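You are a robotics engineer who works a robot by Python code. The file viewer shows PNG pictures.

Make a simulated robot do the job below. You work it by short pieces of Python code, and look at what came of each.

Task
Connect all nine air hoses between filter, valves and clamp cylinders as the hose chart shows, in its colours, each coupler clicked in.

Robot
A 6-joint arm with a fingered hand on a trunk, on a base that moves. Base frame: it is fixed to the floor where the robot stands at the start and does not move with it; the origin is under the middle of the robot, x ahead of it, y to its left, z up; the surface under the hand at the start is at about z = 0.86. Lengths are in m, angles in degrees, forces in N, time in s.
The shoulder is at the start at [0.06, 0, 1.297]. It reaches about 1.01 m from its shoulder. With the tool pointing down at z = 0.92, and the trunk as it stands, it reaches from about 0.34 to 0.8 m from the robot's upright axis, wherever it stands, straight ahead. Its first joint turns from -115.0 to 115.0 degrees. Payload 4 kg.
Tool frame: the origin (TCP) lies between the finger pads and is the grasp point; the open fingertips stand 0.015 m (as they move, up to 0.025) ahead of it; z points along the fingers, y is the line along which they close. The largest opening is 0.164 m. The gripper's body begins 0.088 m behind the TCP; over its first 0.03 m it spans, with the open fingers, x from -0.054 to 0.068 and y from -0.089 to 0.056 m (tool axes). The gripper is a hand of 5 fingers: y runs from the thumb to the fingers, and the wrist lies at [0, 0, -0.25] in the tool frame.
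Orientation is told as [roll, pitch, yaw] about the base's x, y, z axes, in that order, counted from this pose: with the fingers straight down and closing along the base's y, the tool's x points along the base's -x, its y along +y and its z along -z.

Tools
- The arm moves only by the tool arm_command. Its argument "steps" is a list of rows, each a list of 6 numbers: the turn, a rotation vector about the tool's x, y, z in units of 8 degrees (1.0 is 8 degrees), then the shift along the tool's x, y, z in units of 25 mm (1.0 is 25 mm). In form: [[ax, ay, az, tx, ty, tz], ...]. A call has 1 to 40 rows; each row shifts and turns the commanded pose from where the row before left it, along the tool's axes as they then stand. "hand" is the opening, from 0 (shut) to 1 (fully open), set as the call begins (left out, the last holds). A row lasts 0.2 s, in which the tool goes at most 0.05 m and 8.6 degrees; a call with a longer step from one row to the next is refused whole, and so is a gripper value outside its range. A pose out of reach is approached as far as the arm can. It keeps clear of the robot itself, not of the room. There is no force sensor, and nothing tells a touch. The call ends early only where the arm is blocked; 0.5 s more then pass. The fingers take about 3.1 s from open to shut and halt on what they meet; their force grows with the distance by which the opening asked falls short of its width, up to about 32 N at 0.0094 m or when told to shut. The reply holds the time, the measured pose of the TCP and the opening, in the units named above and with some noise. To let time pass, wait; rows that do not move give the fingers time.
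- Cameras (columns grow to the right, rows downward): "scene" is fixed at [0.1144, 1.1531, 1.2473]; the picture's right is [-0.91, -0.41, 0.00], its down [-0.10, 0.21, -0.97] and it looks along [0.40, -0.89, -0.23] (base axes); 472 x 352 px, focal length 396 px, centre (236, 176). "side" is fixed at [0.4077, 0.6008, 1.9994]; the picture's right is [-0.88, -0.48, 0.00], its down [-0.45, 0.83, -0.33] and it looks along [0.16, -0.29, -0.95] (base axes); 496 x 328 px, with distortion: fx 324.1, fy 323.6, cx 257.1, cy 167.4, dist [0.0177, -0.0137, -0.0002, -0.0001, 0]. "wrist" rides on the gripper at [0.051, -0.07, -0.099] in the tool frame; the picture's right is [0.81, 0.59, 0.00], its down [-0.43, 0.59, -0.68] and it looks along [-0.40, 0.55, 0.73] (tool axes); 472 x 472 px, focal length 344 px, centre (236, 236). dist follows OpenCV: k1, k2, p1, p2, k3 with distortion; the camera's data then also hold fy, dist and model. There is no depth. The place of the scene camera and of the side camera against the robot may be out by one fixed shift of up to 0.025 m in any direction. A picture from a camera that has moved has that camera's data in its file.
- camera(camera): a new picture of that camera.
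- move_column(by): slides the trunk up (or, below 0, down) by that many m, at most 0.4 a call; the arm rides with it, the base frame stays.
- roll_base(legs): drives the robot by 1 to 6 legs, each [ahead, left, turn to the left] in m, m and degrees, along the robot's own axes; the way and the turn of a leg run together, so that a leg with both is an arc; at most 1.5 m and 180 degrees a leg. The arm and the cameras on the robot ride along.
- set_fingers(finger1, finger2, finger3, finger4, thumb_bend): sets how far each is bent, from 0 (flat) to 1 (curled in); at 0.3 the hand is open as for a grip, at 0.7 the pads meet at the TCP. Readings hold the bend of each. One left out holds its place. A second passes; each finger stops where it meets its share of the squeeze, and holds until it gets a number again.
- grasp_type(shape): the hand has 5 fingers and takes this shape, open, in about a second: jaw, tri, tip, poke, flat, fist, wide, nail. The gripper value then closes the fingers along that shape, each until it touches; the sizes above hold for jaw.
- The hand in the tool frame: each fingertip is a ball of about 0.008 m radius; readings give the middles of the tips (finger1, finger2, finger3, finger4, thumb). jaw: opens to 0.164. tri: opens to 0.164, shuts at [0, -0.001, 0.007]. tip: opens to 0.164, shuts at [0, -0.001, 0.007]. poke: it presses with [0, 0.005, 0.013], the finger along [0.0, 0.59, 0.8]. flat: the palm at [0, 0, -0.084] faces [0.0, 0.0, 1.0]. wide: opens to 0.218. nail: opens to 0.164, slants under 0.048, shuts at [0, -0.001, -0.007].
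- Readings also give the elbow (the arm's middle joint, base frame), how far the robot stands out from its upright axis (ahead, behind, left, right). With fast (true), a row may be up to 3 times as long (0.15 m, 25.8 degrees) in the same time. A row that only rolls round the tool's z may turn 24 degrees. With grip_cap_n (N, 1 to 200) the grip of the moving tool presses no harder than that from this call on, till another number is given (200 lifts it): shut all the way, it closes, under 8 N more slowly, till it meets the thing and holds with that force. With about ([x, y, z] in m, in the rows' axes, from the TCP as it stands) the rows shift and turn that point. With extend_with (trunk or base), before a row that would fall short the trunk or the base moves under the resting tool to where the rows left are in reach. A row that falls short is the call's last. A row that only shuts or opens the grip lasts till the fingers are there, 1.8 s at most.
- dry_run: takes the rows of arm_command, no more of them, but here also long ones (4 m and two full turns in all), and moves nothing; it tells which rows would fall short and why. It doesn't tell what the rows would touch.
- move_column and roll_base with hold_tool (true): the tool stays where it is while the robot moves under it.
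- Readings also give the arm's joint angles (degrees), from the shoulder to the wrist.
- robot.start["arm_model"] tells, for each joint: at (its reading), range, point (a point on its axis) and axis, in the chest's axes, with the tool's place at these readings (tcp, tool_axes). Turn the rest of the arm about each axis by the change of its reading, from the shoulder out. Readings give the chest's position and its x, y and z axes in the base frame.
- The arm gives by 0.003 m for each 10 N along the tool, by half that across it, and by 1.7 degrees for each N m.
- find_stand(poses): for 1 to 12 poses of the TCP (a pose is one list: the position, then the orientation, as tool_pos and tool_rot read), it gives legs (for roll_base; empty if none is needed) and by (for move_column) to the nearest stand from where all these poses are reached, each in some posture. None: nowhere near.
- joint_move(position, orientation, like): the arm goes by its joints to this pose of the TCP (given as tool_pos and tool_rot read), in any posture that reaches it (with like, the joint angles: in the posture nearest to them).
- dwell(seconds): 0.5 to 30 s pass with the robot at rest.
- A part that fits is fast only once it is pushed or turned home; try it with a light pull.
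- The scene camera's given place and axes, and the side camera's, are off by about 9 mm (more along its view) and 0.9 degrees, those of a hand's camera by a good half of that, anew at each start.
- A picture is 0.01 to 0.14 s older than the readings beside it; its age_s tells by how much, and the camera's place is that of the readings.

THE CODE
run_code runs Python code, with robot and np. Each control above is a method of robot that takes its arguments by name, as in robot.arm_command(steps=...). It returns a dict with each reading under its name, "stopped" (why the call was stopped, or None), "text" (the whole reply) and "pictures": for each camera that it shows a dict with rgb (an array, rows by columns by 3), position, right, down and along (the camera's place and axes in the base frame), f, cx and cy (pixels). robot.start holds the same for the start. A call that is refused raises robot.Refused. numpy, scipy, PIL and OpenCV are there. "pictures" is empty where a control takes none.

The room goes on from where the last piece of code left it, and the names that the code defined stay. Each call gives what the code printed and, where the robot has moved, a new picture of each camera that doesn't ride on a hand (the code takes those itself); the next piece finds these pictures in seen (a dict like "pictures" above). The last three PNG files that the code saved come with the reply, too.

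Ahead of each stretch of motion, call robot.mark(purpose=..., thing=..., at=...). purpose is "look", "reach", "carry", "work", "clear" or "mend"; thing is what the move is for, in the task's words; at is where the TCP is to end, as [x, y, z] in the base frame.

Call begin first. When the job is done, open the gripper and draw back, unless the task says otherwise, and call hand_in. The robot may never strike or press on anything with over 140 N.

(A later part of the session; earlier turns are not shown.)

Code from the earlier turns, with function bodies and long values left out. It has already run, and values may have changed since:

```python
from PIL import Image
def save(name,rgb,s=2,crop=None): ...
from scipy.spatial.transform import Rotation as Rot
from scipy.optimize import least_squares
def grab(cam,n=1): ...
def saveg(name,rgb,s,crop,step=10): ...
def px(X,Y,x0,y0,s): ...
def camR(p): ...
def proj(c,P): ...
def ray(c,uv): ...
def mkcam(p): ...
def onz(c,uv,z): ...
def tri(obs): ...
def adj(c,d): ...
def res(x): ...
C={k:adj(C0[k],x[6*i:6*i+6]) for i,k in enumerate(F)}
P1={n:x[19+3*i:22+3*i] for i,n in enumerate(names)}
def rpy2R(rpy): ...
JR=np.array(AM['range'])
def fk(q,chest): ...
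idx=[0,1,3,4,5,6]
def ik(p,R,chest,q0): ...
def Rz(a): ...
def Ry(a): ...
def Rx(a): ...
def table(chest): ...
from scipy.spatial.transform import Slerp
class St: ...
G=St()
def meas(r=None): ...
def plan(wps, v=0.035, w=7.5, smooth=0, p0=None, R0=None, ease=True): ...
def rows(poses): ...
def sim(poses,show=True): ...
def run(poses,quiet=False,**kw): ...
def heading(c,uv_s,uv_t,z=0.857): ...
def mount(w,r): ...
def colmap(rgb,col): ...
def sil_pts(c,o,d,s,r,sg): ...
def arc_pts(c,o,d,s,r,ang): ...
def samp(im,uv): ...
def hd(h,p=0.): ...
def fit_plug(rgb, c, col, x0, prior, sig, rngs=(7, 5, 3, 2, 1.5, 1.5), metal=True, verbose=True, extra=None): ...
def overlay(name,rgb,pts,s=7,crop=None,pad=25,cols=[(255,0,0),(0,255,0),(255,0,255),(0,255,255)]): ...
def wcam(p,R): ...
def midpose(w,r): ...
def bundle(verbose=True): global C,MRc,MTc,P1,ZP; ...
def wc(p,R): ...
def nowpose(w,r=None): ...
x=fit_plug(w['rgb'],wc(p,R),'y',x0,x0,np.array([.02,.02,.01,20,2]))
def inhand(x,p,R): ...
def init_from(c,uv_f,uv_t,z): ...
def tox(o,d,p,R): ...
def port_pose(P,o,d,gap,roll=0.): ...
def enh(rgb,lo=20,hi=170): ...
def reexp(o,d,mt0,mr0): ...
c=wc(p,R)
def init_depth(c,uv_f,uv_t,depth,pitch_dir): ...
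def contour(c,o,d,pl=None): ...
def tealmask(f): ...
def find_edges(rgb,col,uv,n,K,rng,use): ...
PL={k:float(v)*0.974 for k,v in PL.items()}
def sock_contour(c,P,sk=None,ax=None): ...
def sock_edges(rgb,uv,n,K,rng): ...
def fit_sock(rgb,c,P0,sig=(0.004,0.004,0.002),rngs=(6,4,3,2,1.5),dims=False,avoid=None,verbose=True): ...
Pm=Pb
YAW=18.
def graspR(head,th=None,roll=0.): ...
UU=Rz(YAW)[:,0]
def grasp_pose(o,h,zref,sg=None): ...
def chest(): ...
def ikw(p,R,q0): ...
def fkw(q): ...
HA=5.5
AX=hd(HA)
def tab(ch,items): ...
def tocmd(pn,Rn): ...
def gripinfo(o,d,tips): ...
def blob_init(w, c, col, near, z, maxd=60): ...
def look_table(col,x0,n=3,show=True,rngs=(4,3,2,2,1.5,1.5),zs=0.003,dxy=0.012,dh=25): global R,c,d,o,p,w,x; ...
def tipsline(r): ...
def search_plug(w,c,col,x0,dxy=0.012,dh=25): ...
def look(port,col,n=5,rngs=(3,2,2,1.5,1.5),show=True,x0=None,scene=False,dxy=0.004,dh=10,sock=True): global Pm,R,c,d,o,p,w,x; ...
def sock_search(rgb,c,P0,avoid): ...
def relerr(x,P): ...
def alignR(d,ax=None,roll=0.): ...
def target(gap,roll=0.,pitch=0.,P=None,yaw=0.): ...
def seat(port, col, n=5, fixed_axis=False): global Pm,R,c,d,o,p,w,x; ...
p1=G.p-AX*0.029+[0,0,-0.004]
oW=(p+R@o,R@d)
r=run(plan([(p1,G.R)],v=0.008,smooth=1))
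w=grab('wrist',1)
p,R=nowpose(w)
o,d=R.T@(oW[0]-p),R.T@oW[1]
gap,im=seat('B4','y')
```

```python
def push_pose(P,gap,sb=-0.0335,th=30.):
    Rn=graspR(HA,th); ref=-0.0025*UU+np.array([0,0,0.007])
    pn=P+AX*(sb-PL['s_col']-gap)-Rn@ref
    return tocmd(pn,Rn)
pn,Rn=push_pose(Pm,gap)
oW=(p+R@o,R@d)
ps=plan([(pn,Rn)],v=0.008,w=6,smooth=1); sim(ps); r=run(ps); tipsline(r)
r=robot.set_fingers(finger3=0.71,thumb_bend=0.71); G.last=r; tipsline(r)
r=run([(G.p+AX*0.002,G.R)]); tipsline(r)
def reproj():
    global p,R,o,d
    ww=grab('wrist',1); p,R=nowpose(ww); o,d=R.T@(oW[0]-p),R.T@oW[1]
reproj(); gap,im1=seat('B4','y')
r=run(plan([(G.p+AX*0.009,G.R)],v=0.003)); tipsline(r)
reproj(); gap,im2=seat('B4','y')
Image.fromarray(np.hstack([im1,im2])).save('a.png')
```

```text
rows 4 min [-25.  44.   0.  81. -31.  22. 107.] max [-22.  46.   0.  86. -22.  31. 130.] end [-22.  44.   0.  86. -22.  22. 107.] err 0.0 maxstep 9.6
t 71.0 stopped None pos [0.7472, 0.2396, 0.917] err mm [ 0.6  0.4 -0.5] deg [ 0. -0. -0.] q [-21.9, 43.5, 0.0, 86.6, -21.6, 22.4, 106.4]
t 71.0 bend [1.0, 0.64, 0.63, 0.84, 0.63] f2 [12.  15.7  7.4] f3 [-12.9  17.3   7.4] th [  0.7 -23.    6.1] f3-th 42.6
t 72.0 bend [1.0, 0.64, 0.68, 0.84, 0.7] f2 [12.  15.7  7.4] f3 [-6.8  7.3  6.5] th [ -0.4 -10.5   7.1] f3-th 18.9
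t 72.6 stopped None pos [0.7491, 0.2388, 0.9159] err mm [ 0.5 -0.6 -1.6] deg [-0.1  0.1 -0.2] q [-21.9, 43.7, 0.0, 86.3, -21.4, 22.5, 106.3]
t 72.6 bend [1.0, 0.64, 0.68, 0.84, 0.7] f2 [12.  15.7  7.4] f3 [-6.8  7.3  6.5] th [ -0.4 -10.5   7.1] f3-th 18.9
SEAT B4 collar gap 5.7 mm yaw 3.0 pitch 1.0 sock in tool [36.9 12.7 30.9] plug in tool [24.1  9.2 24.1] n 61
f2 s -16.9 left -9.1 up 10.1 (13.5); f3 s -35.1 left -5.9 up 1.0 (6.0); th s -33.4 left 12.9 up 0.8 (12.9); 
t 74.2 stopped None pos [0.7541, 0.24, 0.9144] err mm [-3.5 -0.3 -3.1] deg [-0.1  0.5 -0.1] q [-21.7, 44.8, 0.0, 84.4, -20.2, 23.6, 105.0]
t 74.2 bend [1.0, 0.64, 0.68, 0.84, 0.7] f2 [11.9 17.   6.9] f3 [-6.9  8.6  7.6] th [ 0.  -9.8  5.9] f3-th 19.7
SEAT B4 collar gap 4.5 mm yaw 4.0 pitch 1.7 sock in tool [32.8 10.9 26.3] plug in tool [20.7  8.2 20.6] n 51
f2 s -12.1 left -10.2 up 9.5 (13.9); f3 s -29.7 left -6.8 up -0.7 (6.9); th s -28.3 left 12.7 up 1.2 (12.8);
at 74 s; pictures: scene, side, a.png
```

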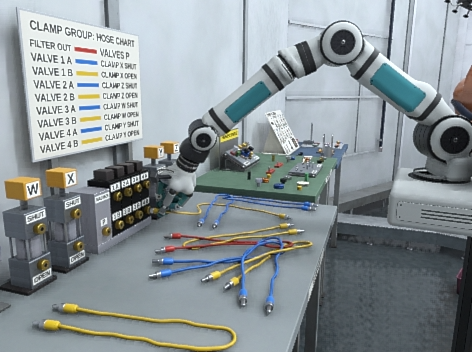

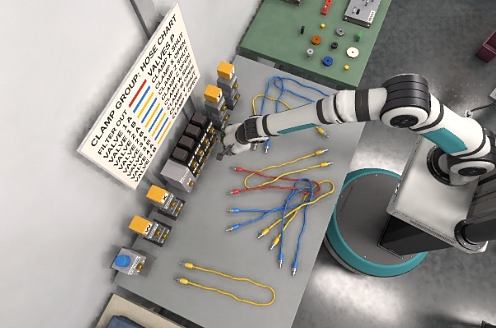

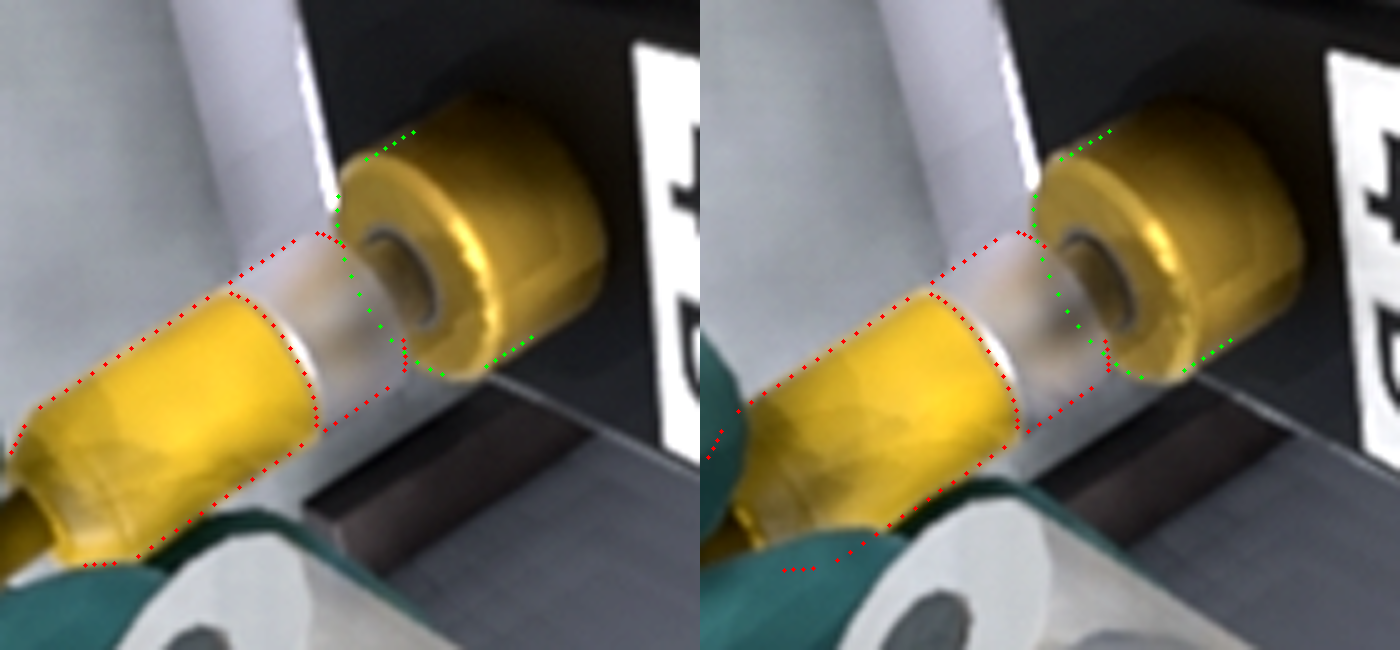

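```python
oW=(p+R@o,R@d)
r=run(plan([(G.p+AX*0.005+[0,0,0.0012],G.R)],v=0.0025)); tipsline(r)
reproj(); gap,im2=seat('B4','y')
```

```text
t 75.4 stopped None pos [0.7572, 0.2405, 0.9168] err mm [-5.4 -0.2 -1.9] deg [-0.1  0.6 -0.1] q [-21.6, 45.3, 0.0, 83.4, -19.6, 24.1, 104.2]
t 75.4 bend [1.0, 0.64, 0.69, 0.84, 0.7] f2 [12.4 14.6  6. ] f3 [-8.3  5.4  6.4] th [ -0.2 -10.8   6.2] f3-th 18.1
SEAT B4 collar gap 4.1 mm yaw 3.0 pitch -0.6 sock in tool [29.   8.9 25.3] plug in tool [18.1  5.8 18.5] n 45
f2 s -9.2 left -9.6 up 9.5 (13.5); f3 s -28.3 left -6.3 up -2.1 (6.7); th s -25.2 left 11.5 up -0.6 (11.5);
at 76 s; pictures: scene, side, a.png
```

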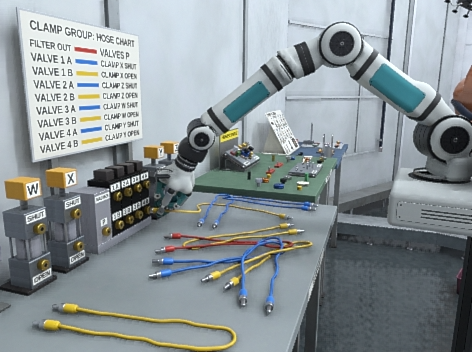

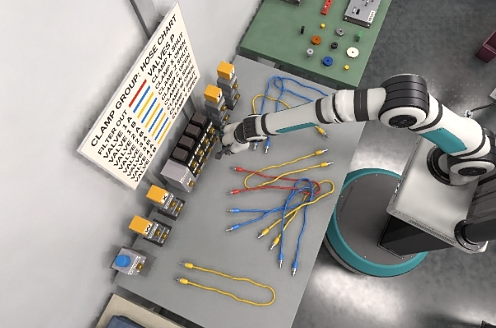

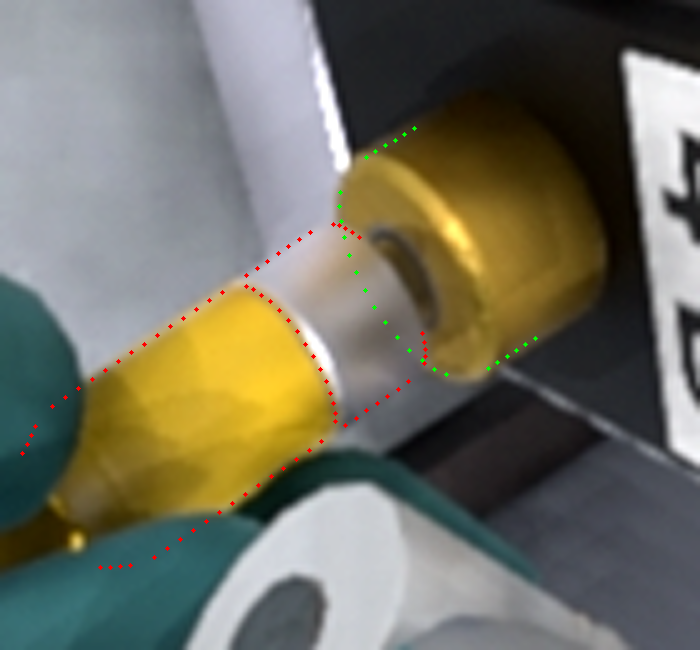

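```python
oW=(p+R@o,R@d)
r=run(plan([(G.p+AX*0.005+[0,0,0.0008],G.R)],v=0.0025)); tipsline(r)
reproj(); gap,im2=seat('B4','y')
```

```text
t 76.7 stopped None pos [0.759, 0.2435, 0.9165] err mm [-8.5  2.3 -3. ] deg [-0.   0.7 -0.2] q [-21.7, 45.9, 0.0, 82.4, -19.0, 24.7, 103.7]
t 76.7 bend [1.0, 0.62, 0.67, 0.84, 0.74] f2 [12.8 19.2  8.2] f3 [-7.1  9.8  8.3] th [-0.3 -5.   4.1] f3-th 16.8
SEAT B4 collar gap 0.6 mm yaw 6.2 pitch -1.1 sock in tool [26.9 12.6 24.8] plug in tool [18.2 11.9 20.2] n 34
f2 s -9.4 left -7.7 up 9.0 (11.8); f3 s -27.8 left -2.8 up -2.2 (3.6); th s -26.5 left 13.3 up 2.4 (13.5);
at 77 s; pictures: scene, side, a.png
```

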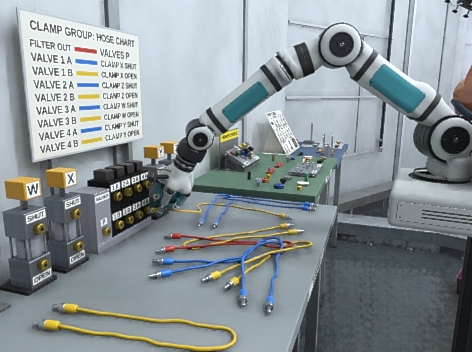

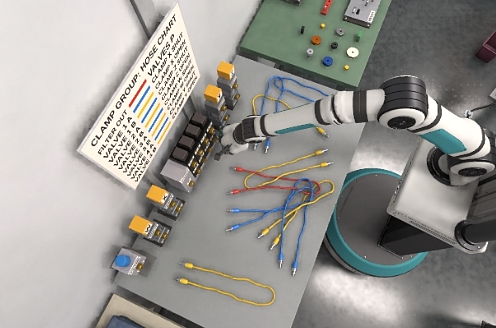

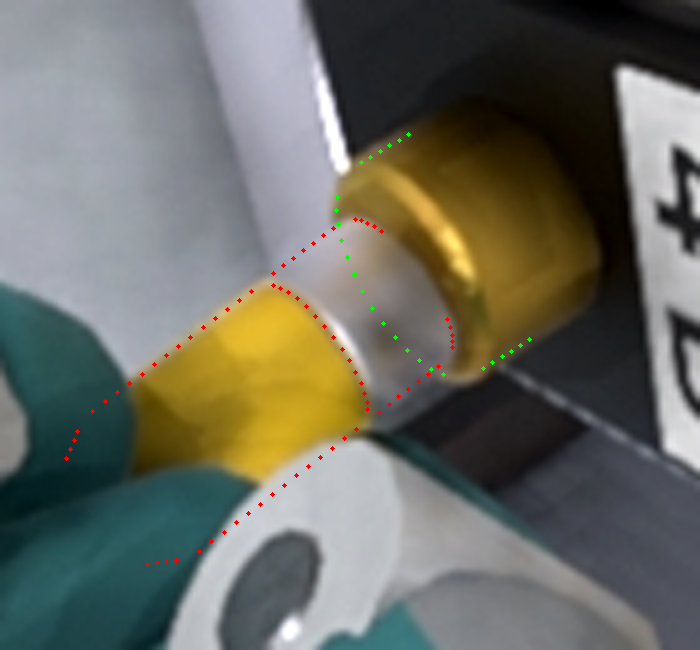

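```python
oW=(p+R@o,R@d)
r=run(plan([(G.p-AX*0.016+[0,0,-0.002],G.R)],v=0.004)); tipsline(r)
reproj(); gap,im2=seat('B4','y')
```

```text
t 78.3 stopped None pos [0.7541, 0.2402, 0.9171] err mm [ 2.5  0.5 -0.4] deg [ 0.1 -0.1 -0.3] q [-21.8, 44.2, 0.0, 85.3, -21.3, 22.8, 106.2]
t 78.3 bend [1.0, 0.66, 0.7, 0.84, 0.7] f2 [10.4 14.5  5.8] f3 [-1.   7.7  5.4] th [  0.3 -10.6   5.8] f3-th 18.4
SEAT B4 collar gap 1.5 mm yaw 2.0 pitch 0.5 sock in tool [32.6  9.  28. ] plug in tool [23.9  6.5 22.5] n 61
f2 s -17.7 left -11.1 up 9.4 (14.6); f3 s -29.0 left -7.8 up 3.4 (8.5); th s -32.0 left 10.2 up 0.9 (10.2);
at 78 s; pictures: scene, side, a.png
```

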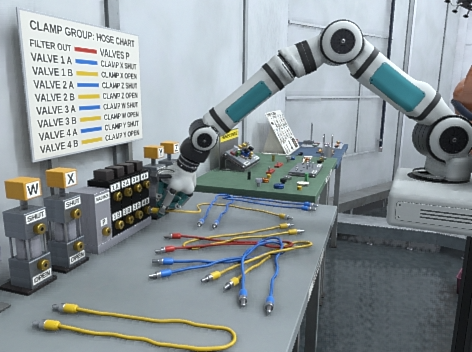

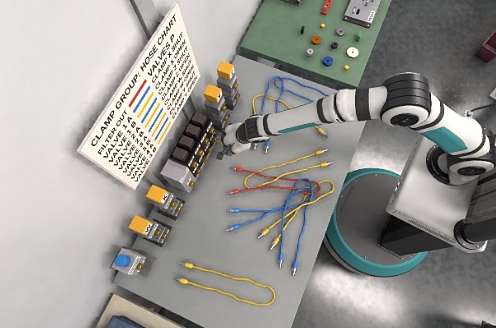

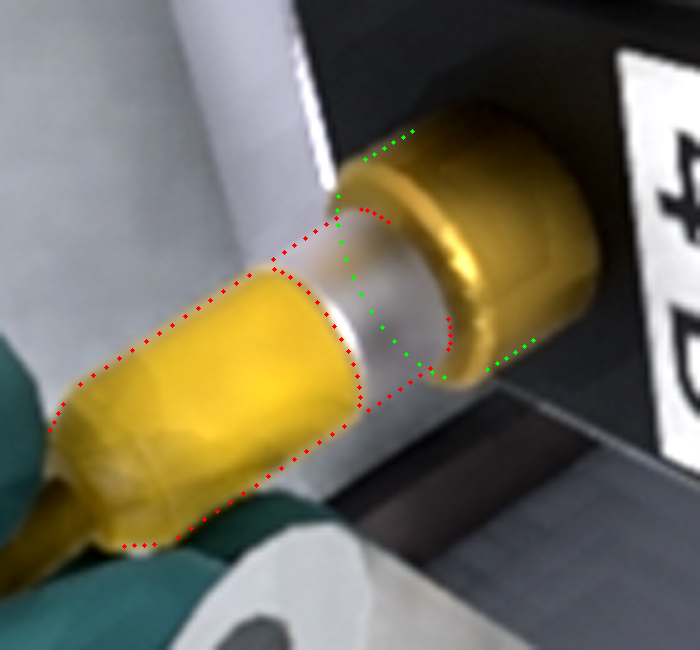

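```python
robot.mark(purpose='clear',thing='yellow hose coupler in valve 4B',at=[float(v) for v in G.p+[-0.02,0,0.05]])
oW=(p+R@o,R@d)
r=robot.set_fingers(finger2=0.648,finger3=0.62,thumb_bend=0.66); G.last=r; tipsline(r)
reproj(); gap,im2=seat('B4','y',n=1)
def overview(crop_side=(205,60,375,290),crop_scene=(120,180,330,325),ss=5,sc=6):
    global A_,B_
    A_=grab('scene',5); B_=grab('side',5); save('sc.png',A_['rgb'],sc,crop_scene); save('sd.png',B_['rgb'],ss,crop_side); print('scene crop',crop_scene,sc,'side crop',crop_side,ss)
overview()
```

```text
t 79.6 bend [1.0, 0.64, 0.62, 0.84, 0.66] f2 [11.5 16.6  6.4] f3 [-14.5  18.9   7.4] th [  0.  -15.5   6.3] f3-th 37.3
SEAT B4 collar gap 1.4 mm yaw 2.4 pitch 1.0 sock in tool [33.3 11.8 28.9] plug in tool [24.4  9.4 23.9] n 60
f2 s -17.7 left -10.1 up 10.4 (14.5); f3 s -38.6 left -19.4 up -2.1 (19.6); th s -34.8 left 17.6 up 0.4 (17.6); 
scene crop (120, 180, 330, 325) 6 side crop (205, 60, 375, 290) 5
at 80 s; pictures: scene, side, a.png, sc.png, sd.png
```

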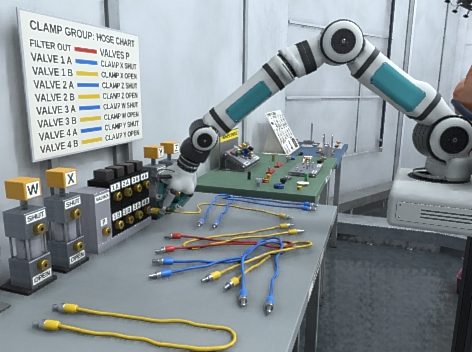

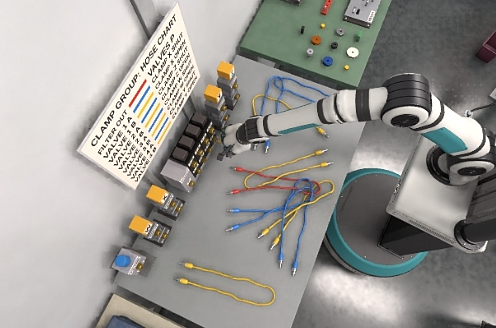

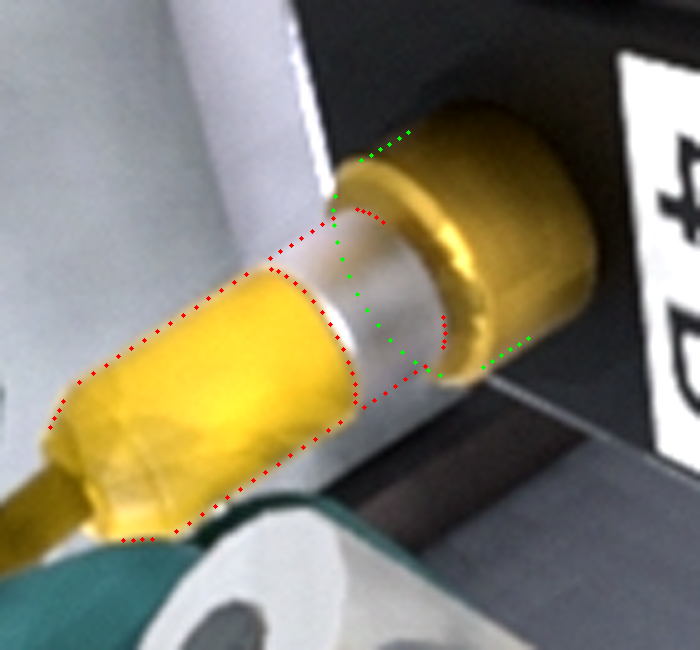

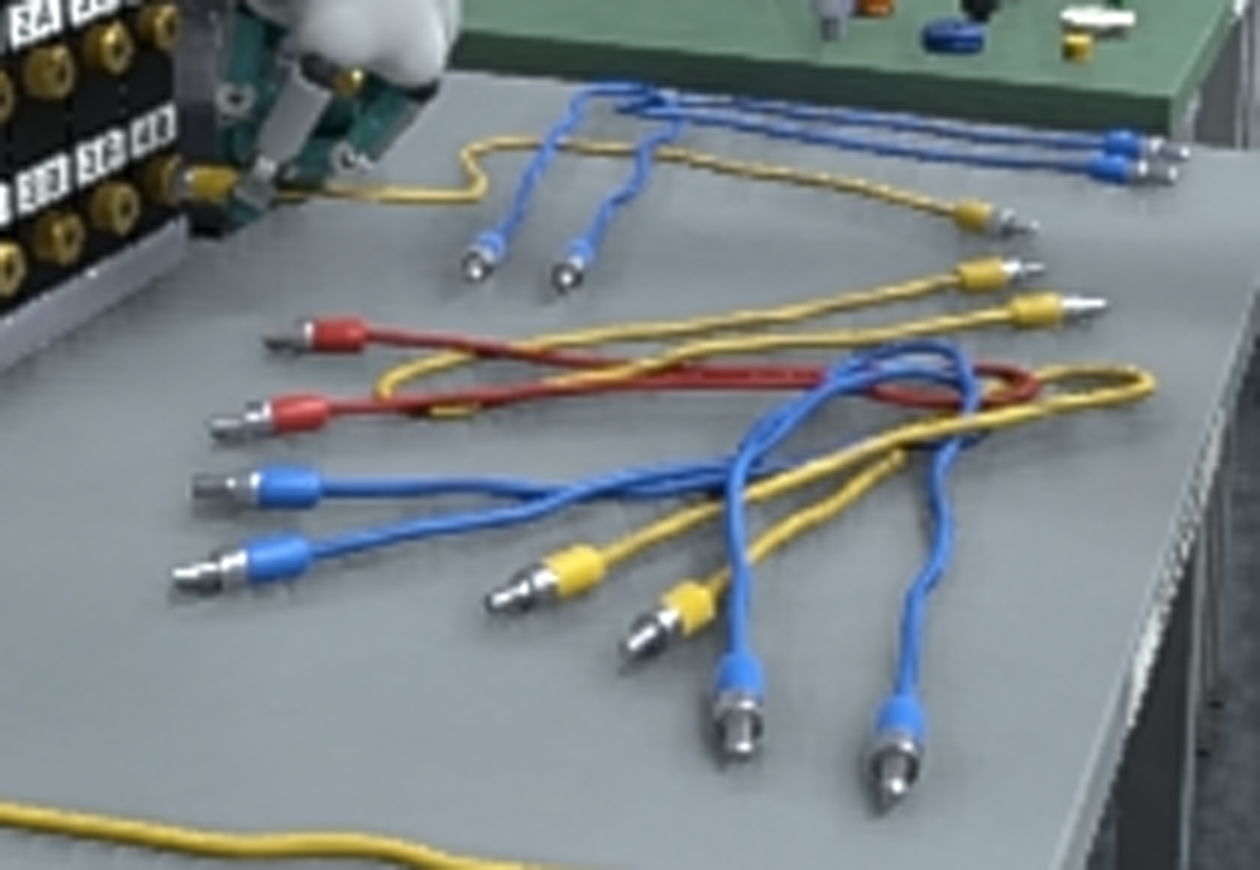

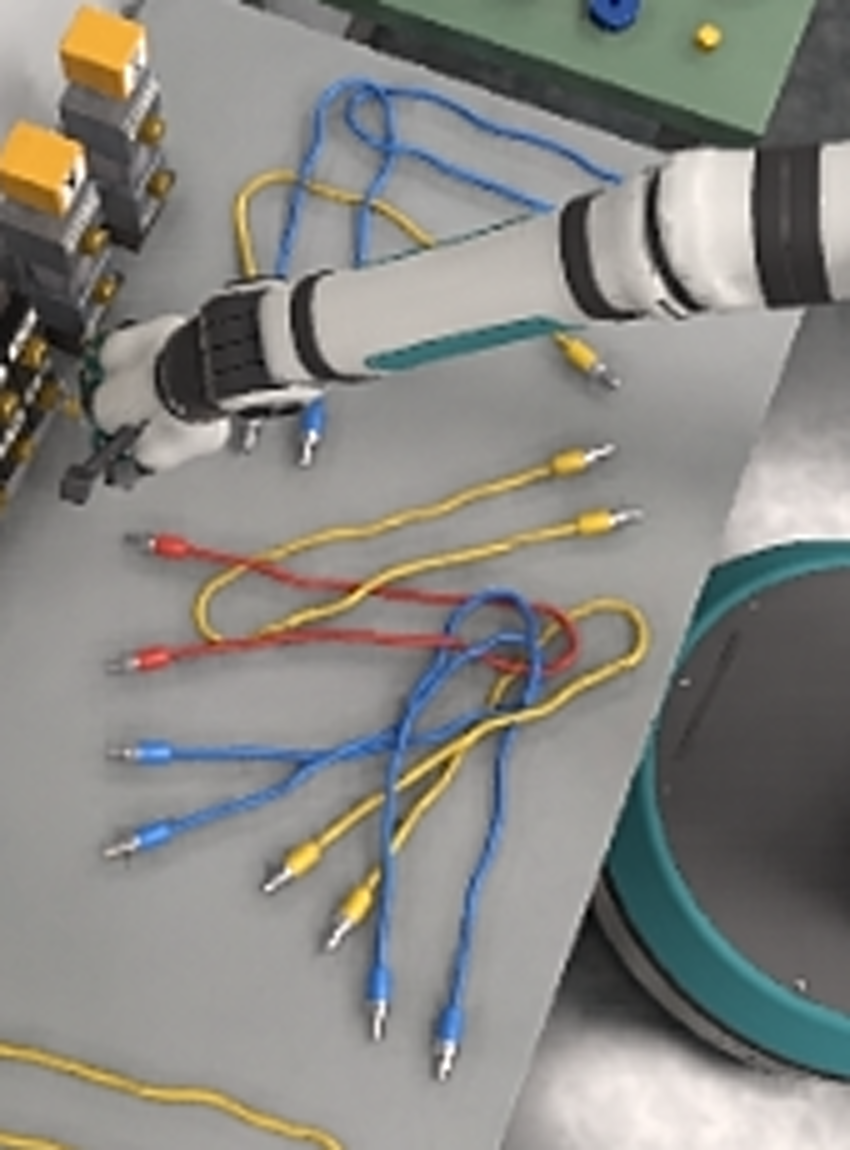

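```python
def bestik(p_,R_,qprev):
    ch,_=chest(); j1=-np.degrees(np.arctan2(p_[1]-ch[1],p_[0]-ch[0]-0.06)); cands=[]
    seeds=[qprev]+[[j1,45,0,90,j5,40,j7] for j5 in (0,45,-45) for j7 in (-110,0,110)]
    for s_ in seeds:
        q,e=ikw(p_,R_,s_)
        q[[4,6]]=(q[[4,6]]+180)%360-180
        if e<0.05 and q[5]>-2 and q[3]>3 and abs(q[4])<120 and abs(q[0])<112: return q
        cands.append((e,q))
    raise RuntimeError('no ik %s'%cands[0][1].round(0))
def jplan(wps,v=0.035,w=8.0,smooth=2,jmax=14.):
    # joint-space path through waypoints; a waypoint with 'L' is reached on a straight line
    q=ikw(G.p,G.R,G.last['joint angles'])[0]; pp,RR=G.p,G.R; Qd=[q]
    for wp in wps:
        p_,R_=np.array(wp[0],float),wp[1]; vv=wp[2] if len(wp)>2 else v; lin=len(wp)>3
        if lin:
            seg=[]; sl=Slerp([0,1],Rot.from_matrix([RR,R_])); qq=q
            for k in range(1,11):
                qq,e=ikw(pp+(p_-pp)*k/10,sl(k/10).as_matrix(),qq); seg.append(qq)
        else:
            q1=bestik(p_,R_,q); seg=[q+(q1-q)*k/10 for k in range(1,11)]
        for qq in seg:
            a,b=fkw(Qd[-1]),fkw(qq); dt=max(np.linalg.norm(a[0]-b[0])/vv,np.degrees(Rot.from_matrix(a[1].T@b[1]).magnitude())/w,np.abs(qq-Qd[-1]).max()/jmax)
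            n=max(1,int(round(dt*20))); q0=Qd[-1]; Qd+=[q0+(qq-q0)*k/n for k in range(1,n+1)]
        q=Qd[-1]; pp,RR=p_,R_
    X=np.array(Qd); m=int(smooth*20)
    if m:
        X=np.vstack([X[:1]]*m+[X]+[X[-1:]]*m); X=np.stack([np.convolve(X[:,j],np.ones(m+1)/(m+1),'valid') for j in range(7)],1)
    n=int(np.ceil((len(X)-1)/20))
    while True:
        Qs=np.array([[np.interp(k*(len(X)-1)/n,np.arange(len(X)),X[:,j]) for j in range(7)] for k in range(1,n+1)])
        out=[fkw(q) for q in Qs]; out[-1]=(np.array(wps[-1][0],float),wps[-1][1]); rw=np.array(rows(out))
        if np.linalg.norm(rw[:,:3],axis=1).max()<1.06 and np.linalg.norm(rw[:,3:],axis=1).max()<1.95: break
        n+=1
    lim=((Qs<JR[:,0]+1)|(Qs>JR[:,1]-1))[:,idx].any(0); Pz=np.array([a[0] for a in out])
    print('rows',n,'qmin',Qs.min(0)[idx].round(0),'qmax',Qs.max(0)[idx].round(0),'LIMIT' if lim.any() else '','zmin %.3f zmax %.3f'%(Pz[:,2].min(),Pz[:,2].max()))
    if lim.any(): raise RuntimeError('joint limit')
    return out
TH0=np.array([0,-0.016,0.007])
def grasp_pose(xx,s=-0.0155,left=0.0185,up=0.0032):
    h=xx[3]; Rg=graspR(h); lf=np.cross([0,0,1.],hd(h))
    return xx[:3]+s*hd(h)+left*lf+[0,0,up]-Rg@TH0,Rg
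def side_plug(uv_s,uv_t,crop=(205,60),s=5,cam='side'):
    cen,h,L=heading(C[cam],px(*uv_s,*crop,s),px(*uv_t,*crop,s),ZP); xx=np.r_[cen+0.0115*hd(h),h,0]; print('plug',xx.round(4),'L %.3f'%L); return xx
def reach(xx,name,col,via=(),back=0.03,up=0.045):
    pg,Rg=grasp_pose(xx); pre=pg-Rg[:,2]*0.04
    robot.mark(purpose='reach',thing=name,at=[float(v) for v in pg])
    wps=[(G.p-AX*back*0.6+[0,0,up*0.55],G.R,0.015,'L'),(G.p-AX*back*1.5+[0,0,up],G.R,0.025,'L')]+list(via)+[(pre+[0,0,0.025],Rg),(pre,Rg,0.015,'L')]
    ps=jplan(wps); G.ps=ps
    return ps
def show_path(ps): print(np.array([np.r_[a[0],np.degrees(np.arctan2(*(a[1]@UU)[[1,0]]))] for a in ps[::3]]).round(3))
xx=side_plug((577,354),(620,386))
ps=reach(xx,'yellow hose, second coupler','y'); show_path(ps)
r=run(ps); tipsline(r)
def look_table(col,x0,n=3,show=True,rngs=(4,3,2,2,1.5,1.5),zs=0.0012,dxy=0.012,dh=20,ps_=0.8):
    global w,p,R,c,x,o,d
    w=grab('wrist',n); p,R=nowpose(w); c=wc(p,R); print('off',((p-G.p)*1e3).round(1),end=' ')
    x1=search_plug(w,c,col,x0,dxy,dh)
    x=fit_plug(w['rgb'],c,col,x1,np.r_[x1[:2],x0[2],x1[3],0],np.array([.005,.005,zs,10,ps_]),rngs=rngs)
    o,d=inhand(x,p,R)
    if show: overlay('a.png',w['rgb'],[contour(c,x[:3],hd(*x[3:]))[0]],s=3,crop=(90,20,400,300))
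look_table('y',xx)
```

```text
plug [4.680000e-01 1.120000e-02 8.685000e-01 1.680157e+02 0.000000e+00] L 0.041
rows 30 qmin [ -23.   35.   86.  -22.   23. -101.] qmax [  3.  44.  95.   5.  82. 107.] LIMIT zmin 0.912 zmax 0.958
Traceback (most recent call last):
  File "code52", line 53, in <module>
    ps=reach(xx,'yellow hose, second coupler','y'); show_path(ps)
  File "code52", line 49, in reach
    ps=jplan(wps); G.ps=ps
  File "code52", line 37, in jplan
    if lim.any(): raise RuntimeError('joint limit')
                  ^^^^^^^^^^^^^^^^^^^^^^^^^^^^^^^^^
RuntimeError: joint limit
at 80 s; pictures: none, as the robot has not moved
```

```python
def look_table(col,x0,n=3,show=True,rngs=(4,3,2,2,1.5,1.5),zs=0.0012,dxy=0.012,dh=20,ps_=0.8):
    global w,p,R,c,x,o,d
    w=grab('wrist',n); p,R=nowpose(w); c=wc(p,R); print('off',((p-G.p)*1e3).round(1),end=' ')
    x1=search_plug(w,c,col,x0,dxy,dh)
    x=fit_plug(w['rgb'],c,col,x1,np.r_[x1[:2],x0[2],x1[3],0],np.array([.005,.005,zs,10,ps_]),rngs=rngs)
    o,d=inhand(x,p,R)
    if show: overlay('a.png',w['rgb'],[contour(c,x[:3],hd(*x[3:]))[0]],s=3,crop=(90,20,400,300))
TH=31.
xx[3]=165
ps=reach(xx,'yellow hose, second coupler','y'); show_path(ps)
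r=run(ps); tipsline(r)
look_table('y',xx)
```

```text
rows 30 qmin [ -23.   34.   86.  -22.   23. -100.] qmax [  3.  44.  96.   6.  77. 107.]  zmin 0.915 zmax 0.958
[[ 7.49000e-01  2.39000e-01  9.21000e-01  5.61400e+00]
 [ 7.18000e-01  2.36000e-01  9.54000e-01  5.97500e+00]
 [ 6.95000e-01  1.91000e-01  9.48000e-01  2.37790e+01]
 [ 6.73000e-01  1.42000e-01  9.34000e-01  4.35480e+01]
 [ 6.46000e-01  9.90000e-02  9.23000e-01  6.33820e+01]
 [ 6.15000e-01  6.60000e-02  9.18000e-01  8.47570e+01]
 [ 5.83000e-01  3.90000e-02  9.17000e-01  1.06116e+02]
 [ 5.52000e-01  2.00000e-02  9.21000e-01  1.25718e+02]
 [ 5.23000e-01  7.00000e-03  9.30000e-01  1.45849e+02]
 [ 5.02000e-01 -1.00000e-03  9.29000e-01  1.64523e+02]]
t 85.9 stopped None pos [0.5015, -0.0006, 0.9131] err mm [ 0.1  0.6 -1.5] deg [ 0.3 -0.1  0.1] q [3.7, 39.0, 0.0, 96.1, 6.4, 75.5, -100.1]
t 85.9 bend [1.0, 0.64, 0.62, 0.84, 0.67] f2 [11.5 16.6  6.4] f3 [-14.5  18.9   7.4] th [  0.2 -15.9   7.1] f3-th 37.8
off [ 0.3  0.7 -1.4] fit [0.4646 0.0113 0.8679] [1.644e+02 1.000e-01] {'s': (28, 0.02), 'f': (15, 0.04), 'h': (2, -0.08), 'c': (12, -0.33), 'n': (18, 0.08), 'e': (10, -0.16), 't': (7, 0.14)} sd [0.18 0.32 0.48 0.23 0.39]
a.png crop (90, 20, 400, 300) s 3
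at 86 s; pictures: scene, side, a.png
```

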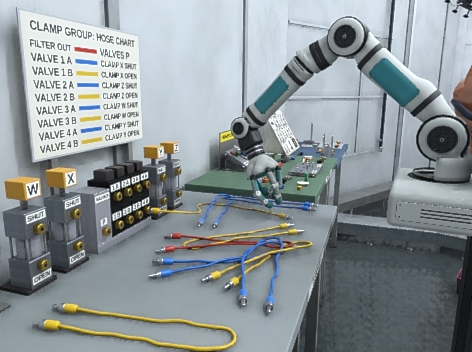

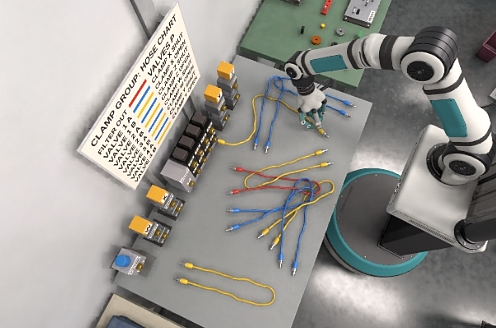

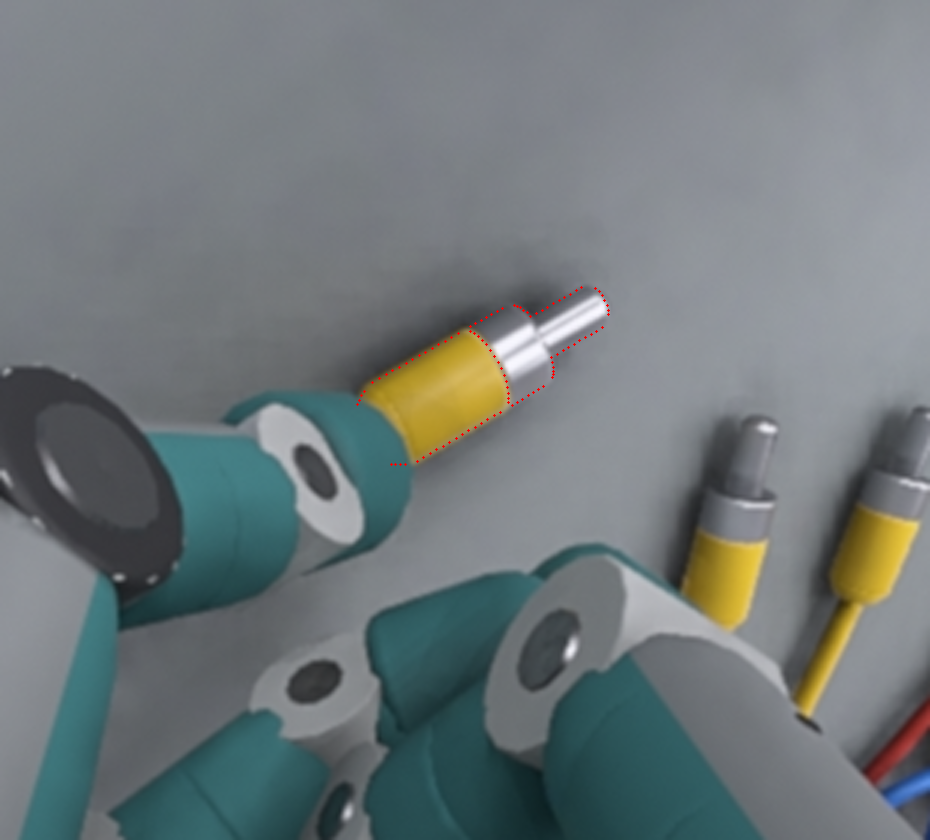

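```python
def tipsrel():
    up=np.array([0,0,1.]); dd=hd(x[3]); lf=np.cross(up,dd); T=np.array(G.last['fingertips'])@R.T+p-x[:3]
    return np.array([[t@dd,t@lf,t@up] for t in T[[2,4]]])*1e3
def descend(col,up=0.0032):
    pg,Rg=tocmd(*grasp_pose(x,up=up)); pg=pg+[0,0,-0.0004]
    ps=plan([(pg+[0,0,0.009]-hd(x[3])*0.002,Rg,0.014),(pg,Rg,0.005)],smooth=1); r=run(ps)
    look_table(col,x,dxy=0.005,dh=7.5,zs=0.0008); t=tipsrel(); print('f3',t[0].round(1),'th',t[1].round(1)); return t
def close_lift(col,h=0.012):
    r=robot.set_fingers(finger3=0.71); G.last=r; tipsline(r)
    r=run([(G.p,G.R),(G.p+[0,0,0.001],G.R),(G.p+[0,0,h*0.45],G.R),(G.p+[0,0,h],G.R)],quiet=True); tipsline(r)
    o0=np.array([0.0075,-0.0025,0.0155]); d0=Rz(YAW-13)@np.array([np.cos(0.52),0,np.sin(0.52)])
    ww=grab('wrist',1); pp,RR=nowpose(ww)
    look(None,col,x0=tox(o0,d0,pp,RR),dxy=0.007,dh=20)
t=descend('y')
ok=abs(t[1][1]-18.5)<2.5 and abs(t[1][0]+15.5)<2.5 and t[1][2]<4.8
print(ok)
if ok: close_lift('y')
```

```text
t 87.6 stopped None pos [0.4792, 0.0052, 0.8795] err mm [ 1.5  1.7 -1.1] deg [ 0.1 -0.  -0.1] q [3.3, 39.8, 0.0, 101.0, 6.8, 69.7, -99.6]
off [ 0.3  2.  -1.1] fit [0.4647 0.0118 0.8683] [164.5   0.2] {'s': (3, -0.2), 'f': (15, 0.01), 'h': (2, -0.03), 'c': (12, -0.24), 'n': (19, 0.22), 'e': (10, -0.02), 't': (7, 0.16)} sd [0.13 0.36 0.47 0.31 0.44]
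a.png crop (90, 20, 400, 300) s 3
f3 [-17.6 -19.8   0.6] th [-14.9  17.8   2.7]
True
t 88.9 bend [1.0, 0.64, 0.71, 0.84, 0.7] f2 [11.5 16.6  6.4] f3 [-1.4  5.   4.5] th [  0.  -18.9   5.5] f3-th 24.0
t 90.9 bend [1.0, 0.64, 0.69, 0.84, 0.69] f2 [11.5 16.6  6.4] f3 [-4.7  7.4  6.7] th [  0.  -16.3   5.1] f3-th 24.2
fit [0.4619 0.0044 0.8797] [179.9   3.3] {'s': (13, -0.08), 'f': (15, 0.0), 'h': (0, None), 'c': (12, -0.03), 'n': (20, 0.32), 'e': (5, 0.08), 't': (7, -0.13)} sd [0.2  0.47 0.6  0.58 0.68]
inhand [ 9.1 -2.3 17.3] tilt 27.7 yaw 15.6
f2 s -2.6 left -17.1 up 13.4 (21.7); f3 s -17.0 left -9.2 up 4.6 (10.3); th s -13.7 left 14.8 up 4.7 (15.5);
at 91 s; pictures: scene, side, a.png
```

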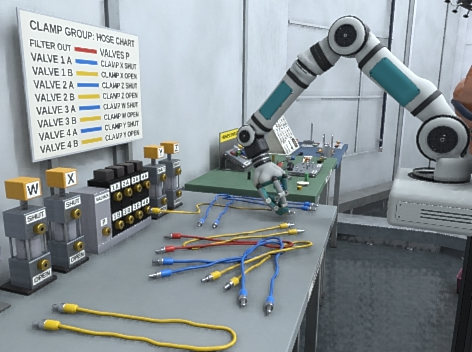

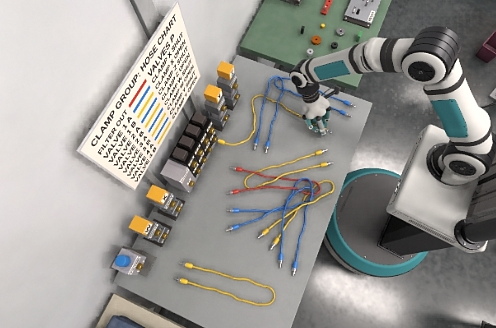

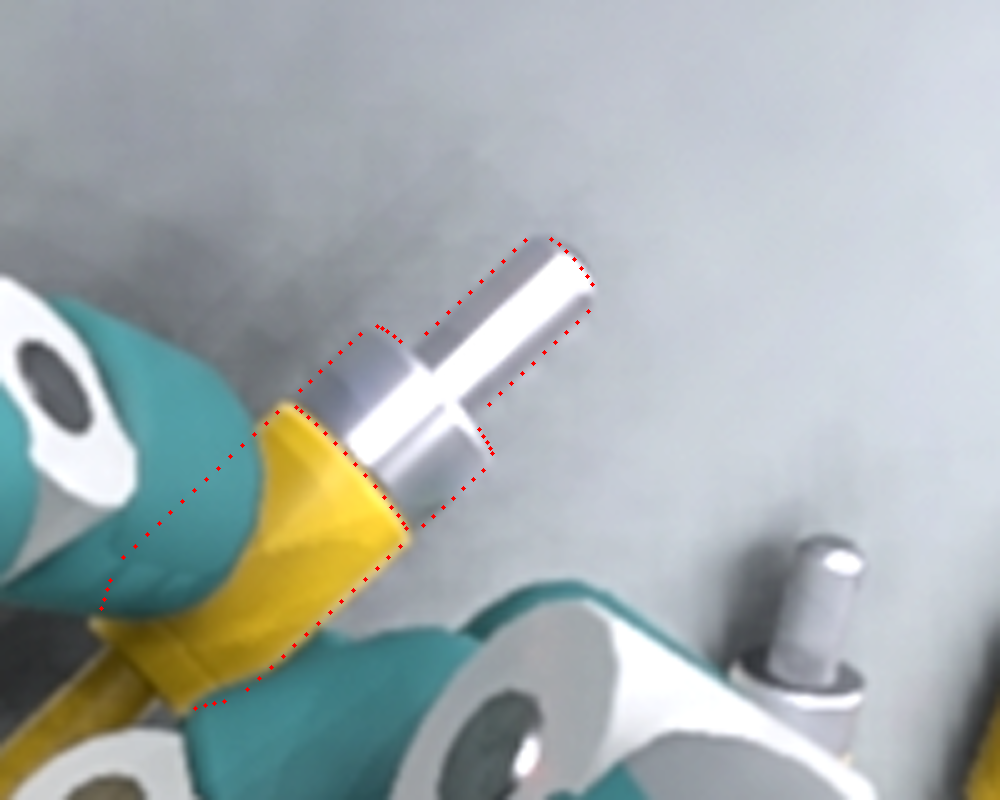

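```python
def held_pose(pos,h,pitch=0.):
    Rn=alignR(d,hd(h,pitch)); return np.array(pos,float)-Rn@o,Rn
def carry(port,col,name,via=(),gap=0.016,go=True,dz=0.01):
    pn,Rn=target(gap,P=P1[port])
    robot.mark(purpose='carry',thing=name,at=[float(v) for v in pn+AX*(gap+0.008)])
    wps=[held_pose(a,h) for a,h in via]+[(pn-AX*0.025+[0,0,dz],Rn),(pn,Rn,0.012,'L')]
    ps=jplan(wps,v=0.032); show_path(ps)
    if go:
        r=run(ps); tipsline(r); look(port,col,dxy=0.006,dh=25,scene=(port not in('F',)))
    return ps
ps=carry('YO','y','yellow hose coupler to clamp Y OPEN',via=[([0.50,0.05,0.925],145),([0.62,0.13,0.945],75)])
```

```text
rows 28 qmin [-16.  26.  89. -28.  26. -98.] qmax [  5.  41. 110.  40.  71. 121.]  zmin 0.895 zmax 0.953
[[ 4.79000e-01  6.00000e-03  8.95000e-01  1.62291e+02]
 [ 5.00000e-01  2.90000e-02  9.19000e-01  1.41693e+02]
 [ 5.30000e-01  5.70000e-02  9.36000e-01  1.18980e+02]
 [ 5.67000e-01  8.60000e-02  9.40000e-01  9.59390e+01]
 [ 6.00000e-01  1.06000e-01  9.49000e-01  7.28320e+01]
 [ 6.21000e-01  1.12000e-01  9.45000e-01  4.97220e+01]
 [ 6.45000e-01  1.09000e-01  9.29000e-01  2.94080e+01]
 [ 6.82000e-01  1.16000e-01  9.26000e-01  9.60700e+00]
 [ 7.25000e-01  1.38000e-01  9.32000e-01 -8.49200e+00]
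 [ 7.50000e-01  1.43000e-01  9.24000e-01 -1.00930e+01]]
t 96.9 stopped None pos [0.7515, 0.143, 0.9217] err mm [ 1.8 -0.1 -2.3] deg [ 0.2 -0.2 -0.1] q [-15.7, 41.4, 0.0, 88.8, -26.8, 26.7, 119.7]
t 96.9 bend [1.0, 0.64, 0.66, 0.84, 0.7] f2 [12.7 17.9  5.7] f3 [-1.7 14.3  8.6] th [ 0.5 -9.9  0.4] f3-th 25.6
fit [0.7684 0.1415 0.9152] [10.9 10. ] {'s': (7, 0.06), 'f': (15, 0.02), 'h': (0, None), 'c': (14, -0.11), 'n': (18, -0.2), 'e': (9, -0.26), 't': (0, None)} sd [0.17 0.44 0.58 0.37 0.47]
inhand [11.8  2.8 13.8] tilt 17.3 yaw 20.8
f2 s -2.3 left -14.2 up 9.4 (17.0); f3 s -15.1 left -10.5 up 2.2 (10.7); th s -13.8 left 14.4 up 8.4 (16.6); 
sock [0.8052 0.1504 0.9093] d [ 0.4 -0.6 -0.8] {'o': (12, 0.05), 'r': (14, -0.14), 'd': (24, 0.0)} sd [0.2  0.23 0.37]
  vs map [-0.6 -0.3 -0.8]
tip-sock along,left,up mm [-14.   -3.1  10.1] yaw 5.4 pitch 10.0
at 97 s; pictures: scene, side, a.png
```

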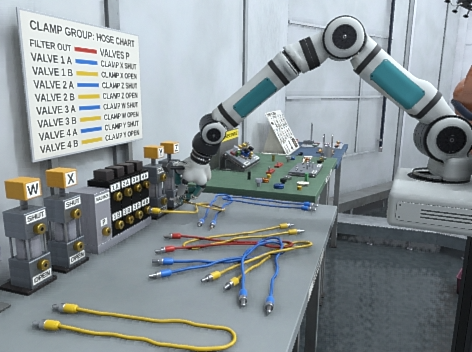

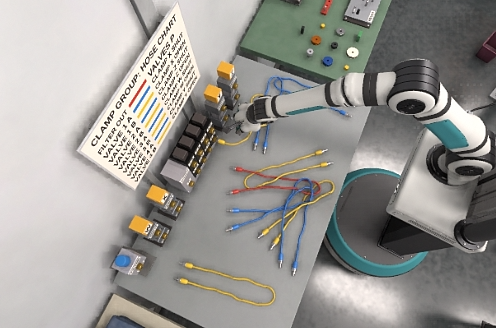

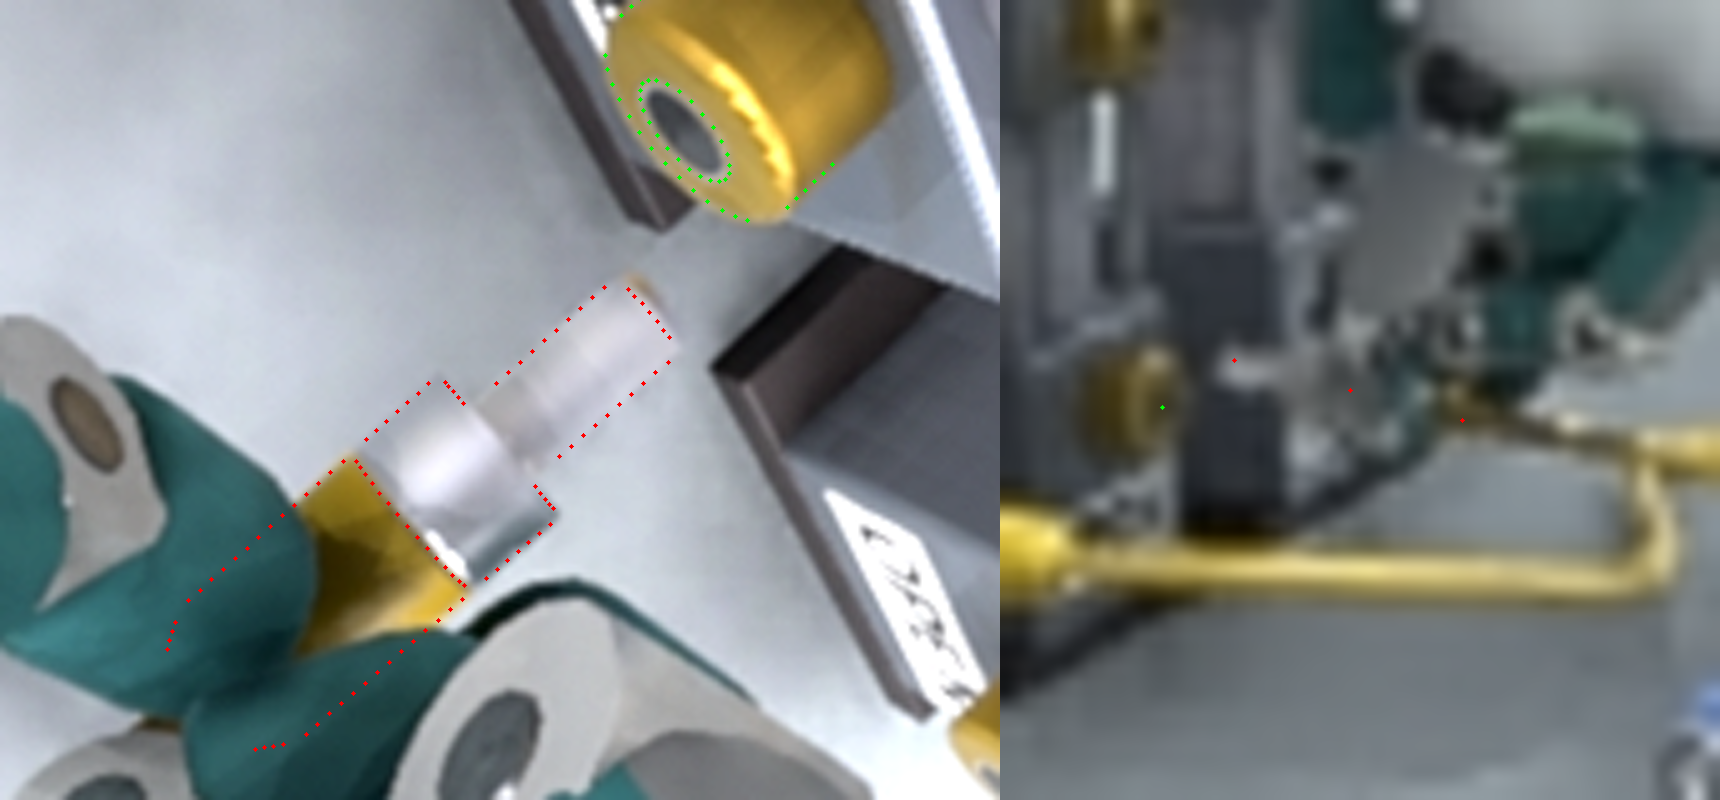

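```python
w=grab('wrist',10); a=grab('scene',12)
x_=fit_plug(w['rgb'],c,'y',x,x,np.array([.01,.01,.006,10,10]),rngs=(2,2,2,2,2)); relerr(x_,Pm)
im=overlay(None,enh(w['rgb'],0,150),[contour(c,x_[:3],hd(*x_[3:]))[0]],s=9,crop=(220,125,325,230))
axp=x_[:3]+np.outer([PL['s_rear'],0,PL['s_tip']],hd(*x_[3:])); u=proj(C['scene'],Pm)[0].astype(int)
i2=overlay(None,enh(a['rgb'],0,180),[proj(C['scene'],axp),proj(C['scene'],Pm)],s=21,crop=(u[0]-7,u[1]-22,u[0]+33,u[1]+23))
Image.fromarray(np.hstack([im,i2])).save('a.png')
```

```text
fit [0.7682 0.1424 0.9164] [11.2 10.4] {'s': (8, 0.36), 'f': (15, 0.01), 'h': (0, None), 'c': (14, 0.15), 'n': (17, -0.03), 'e': (9, -0.04), 't': (7, -0.1)} sd [0.12 0.25 0.33 0.35 0.44]
tip-sock along,left,up mm [-14.2  -2.   11.4] yaw 5.7 pitch 10.4
at 97 s; pictures: a.png
```

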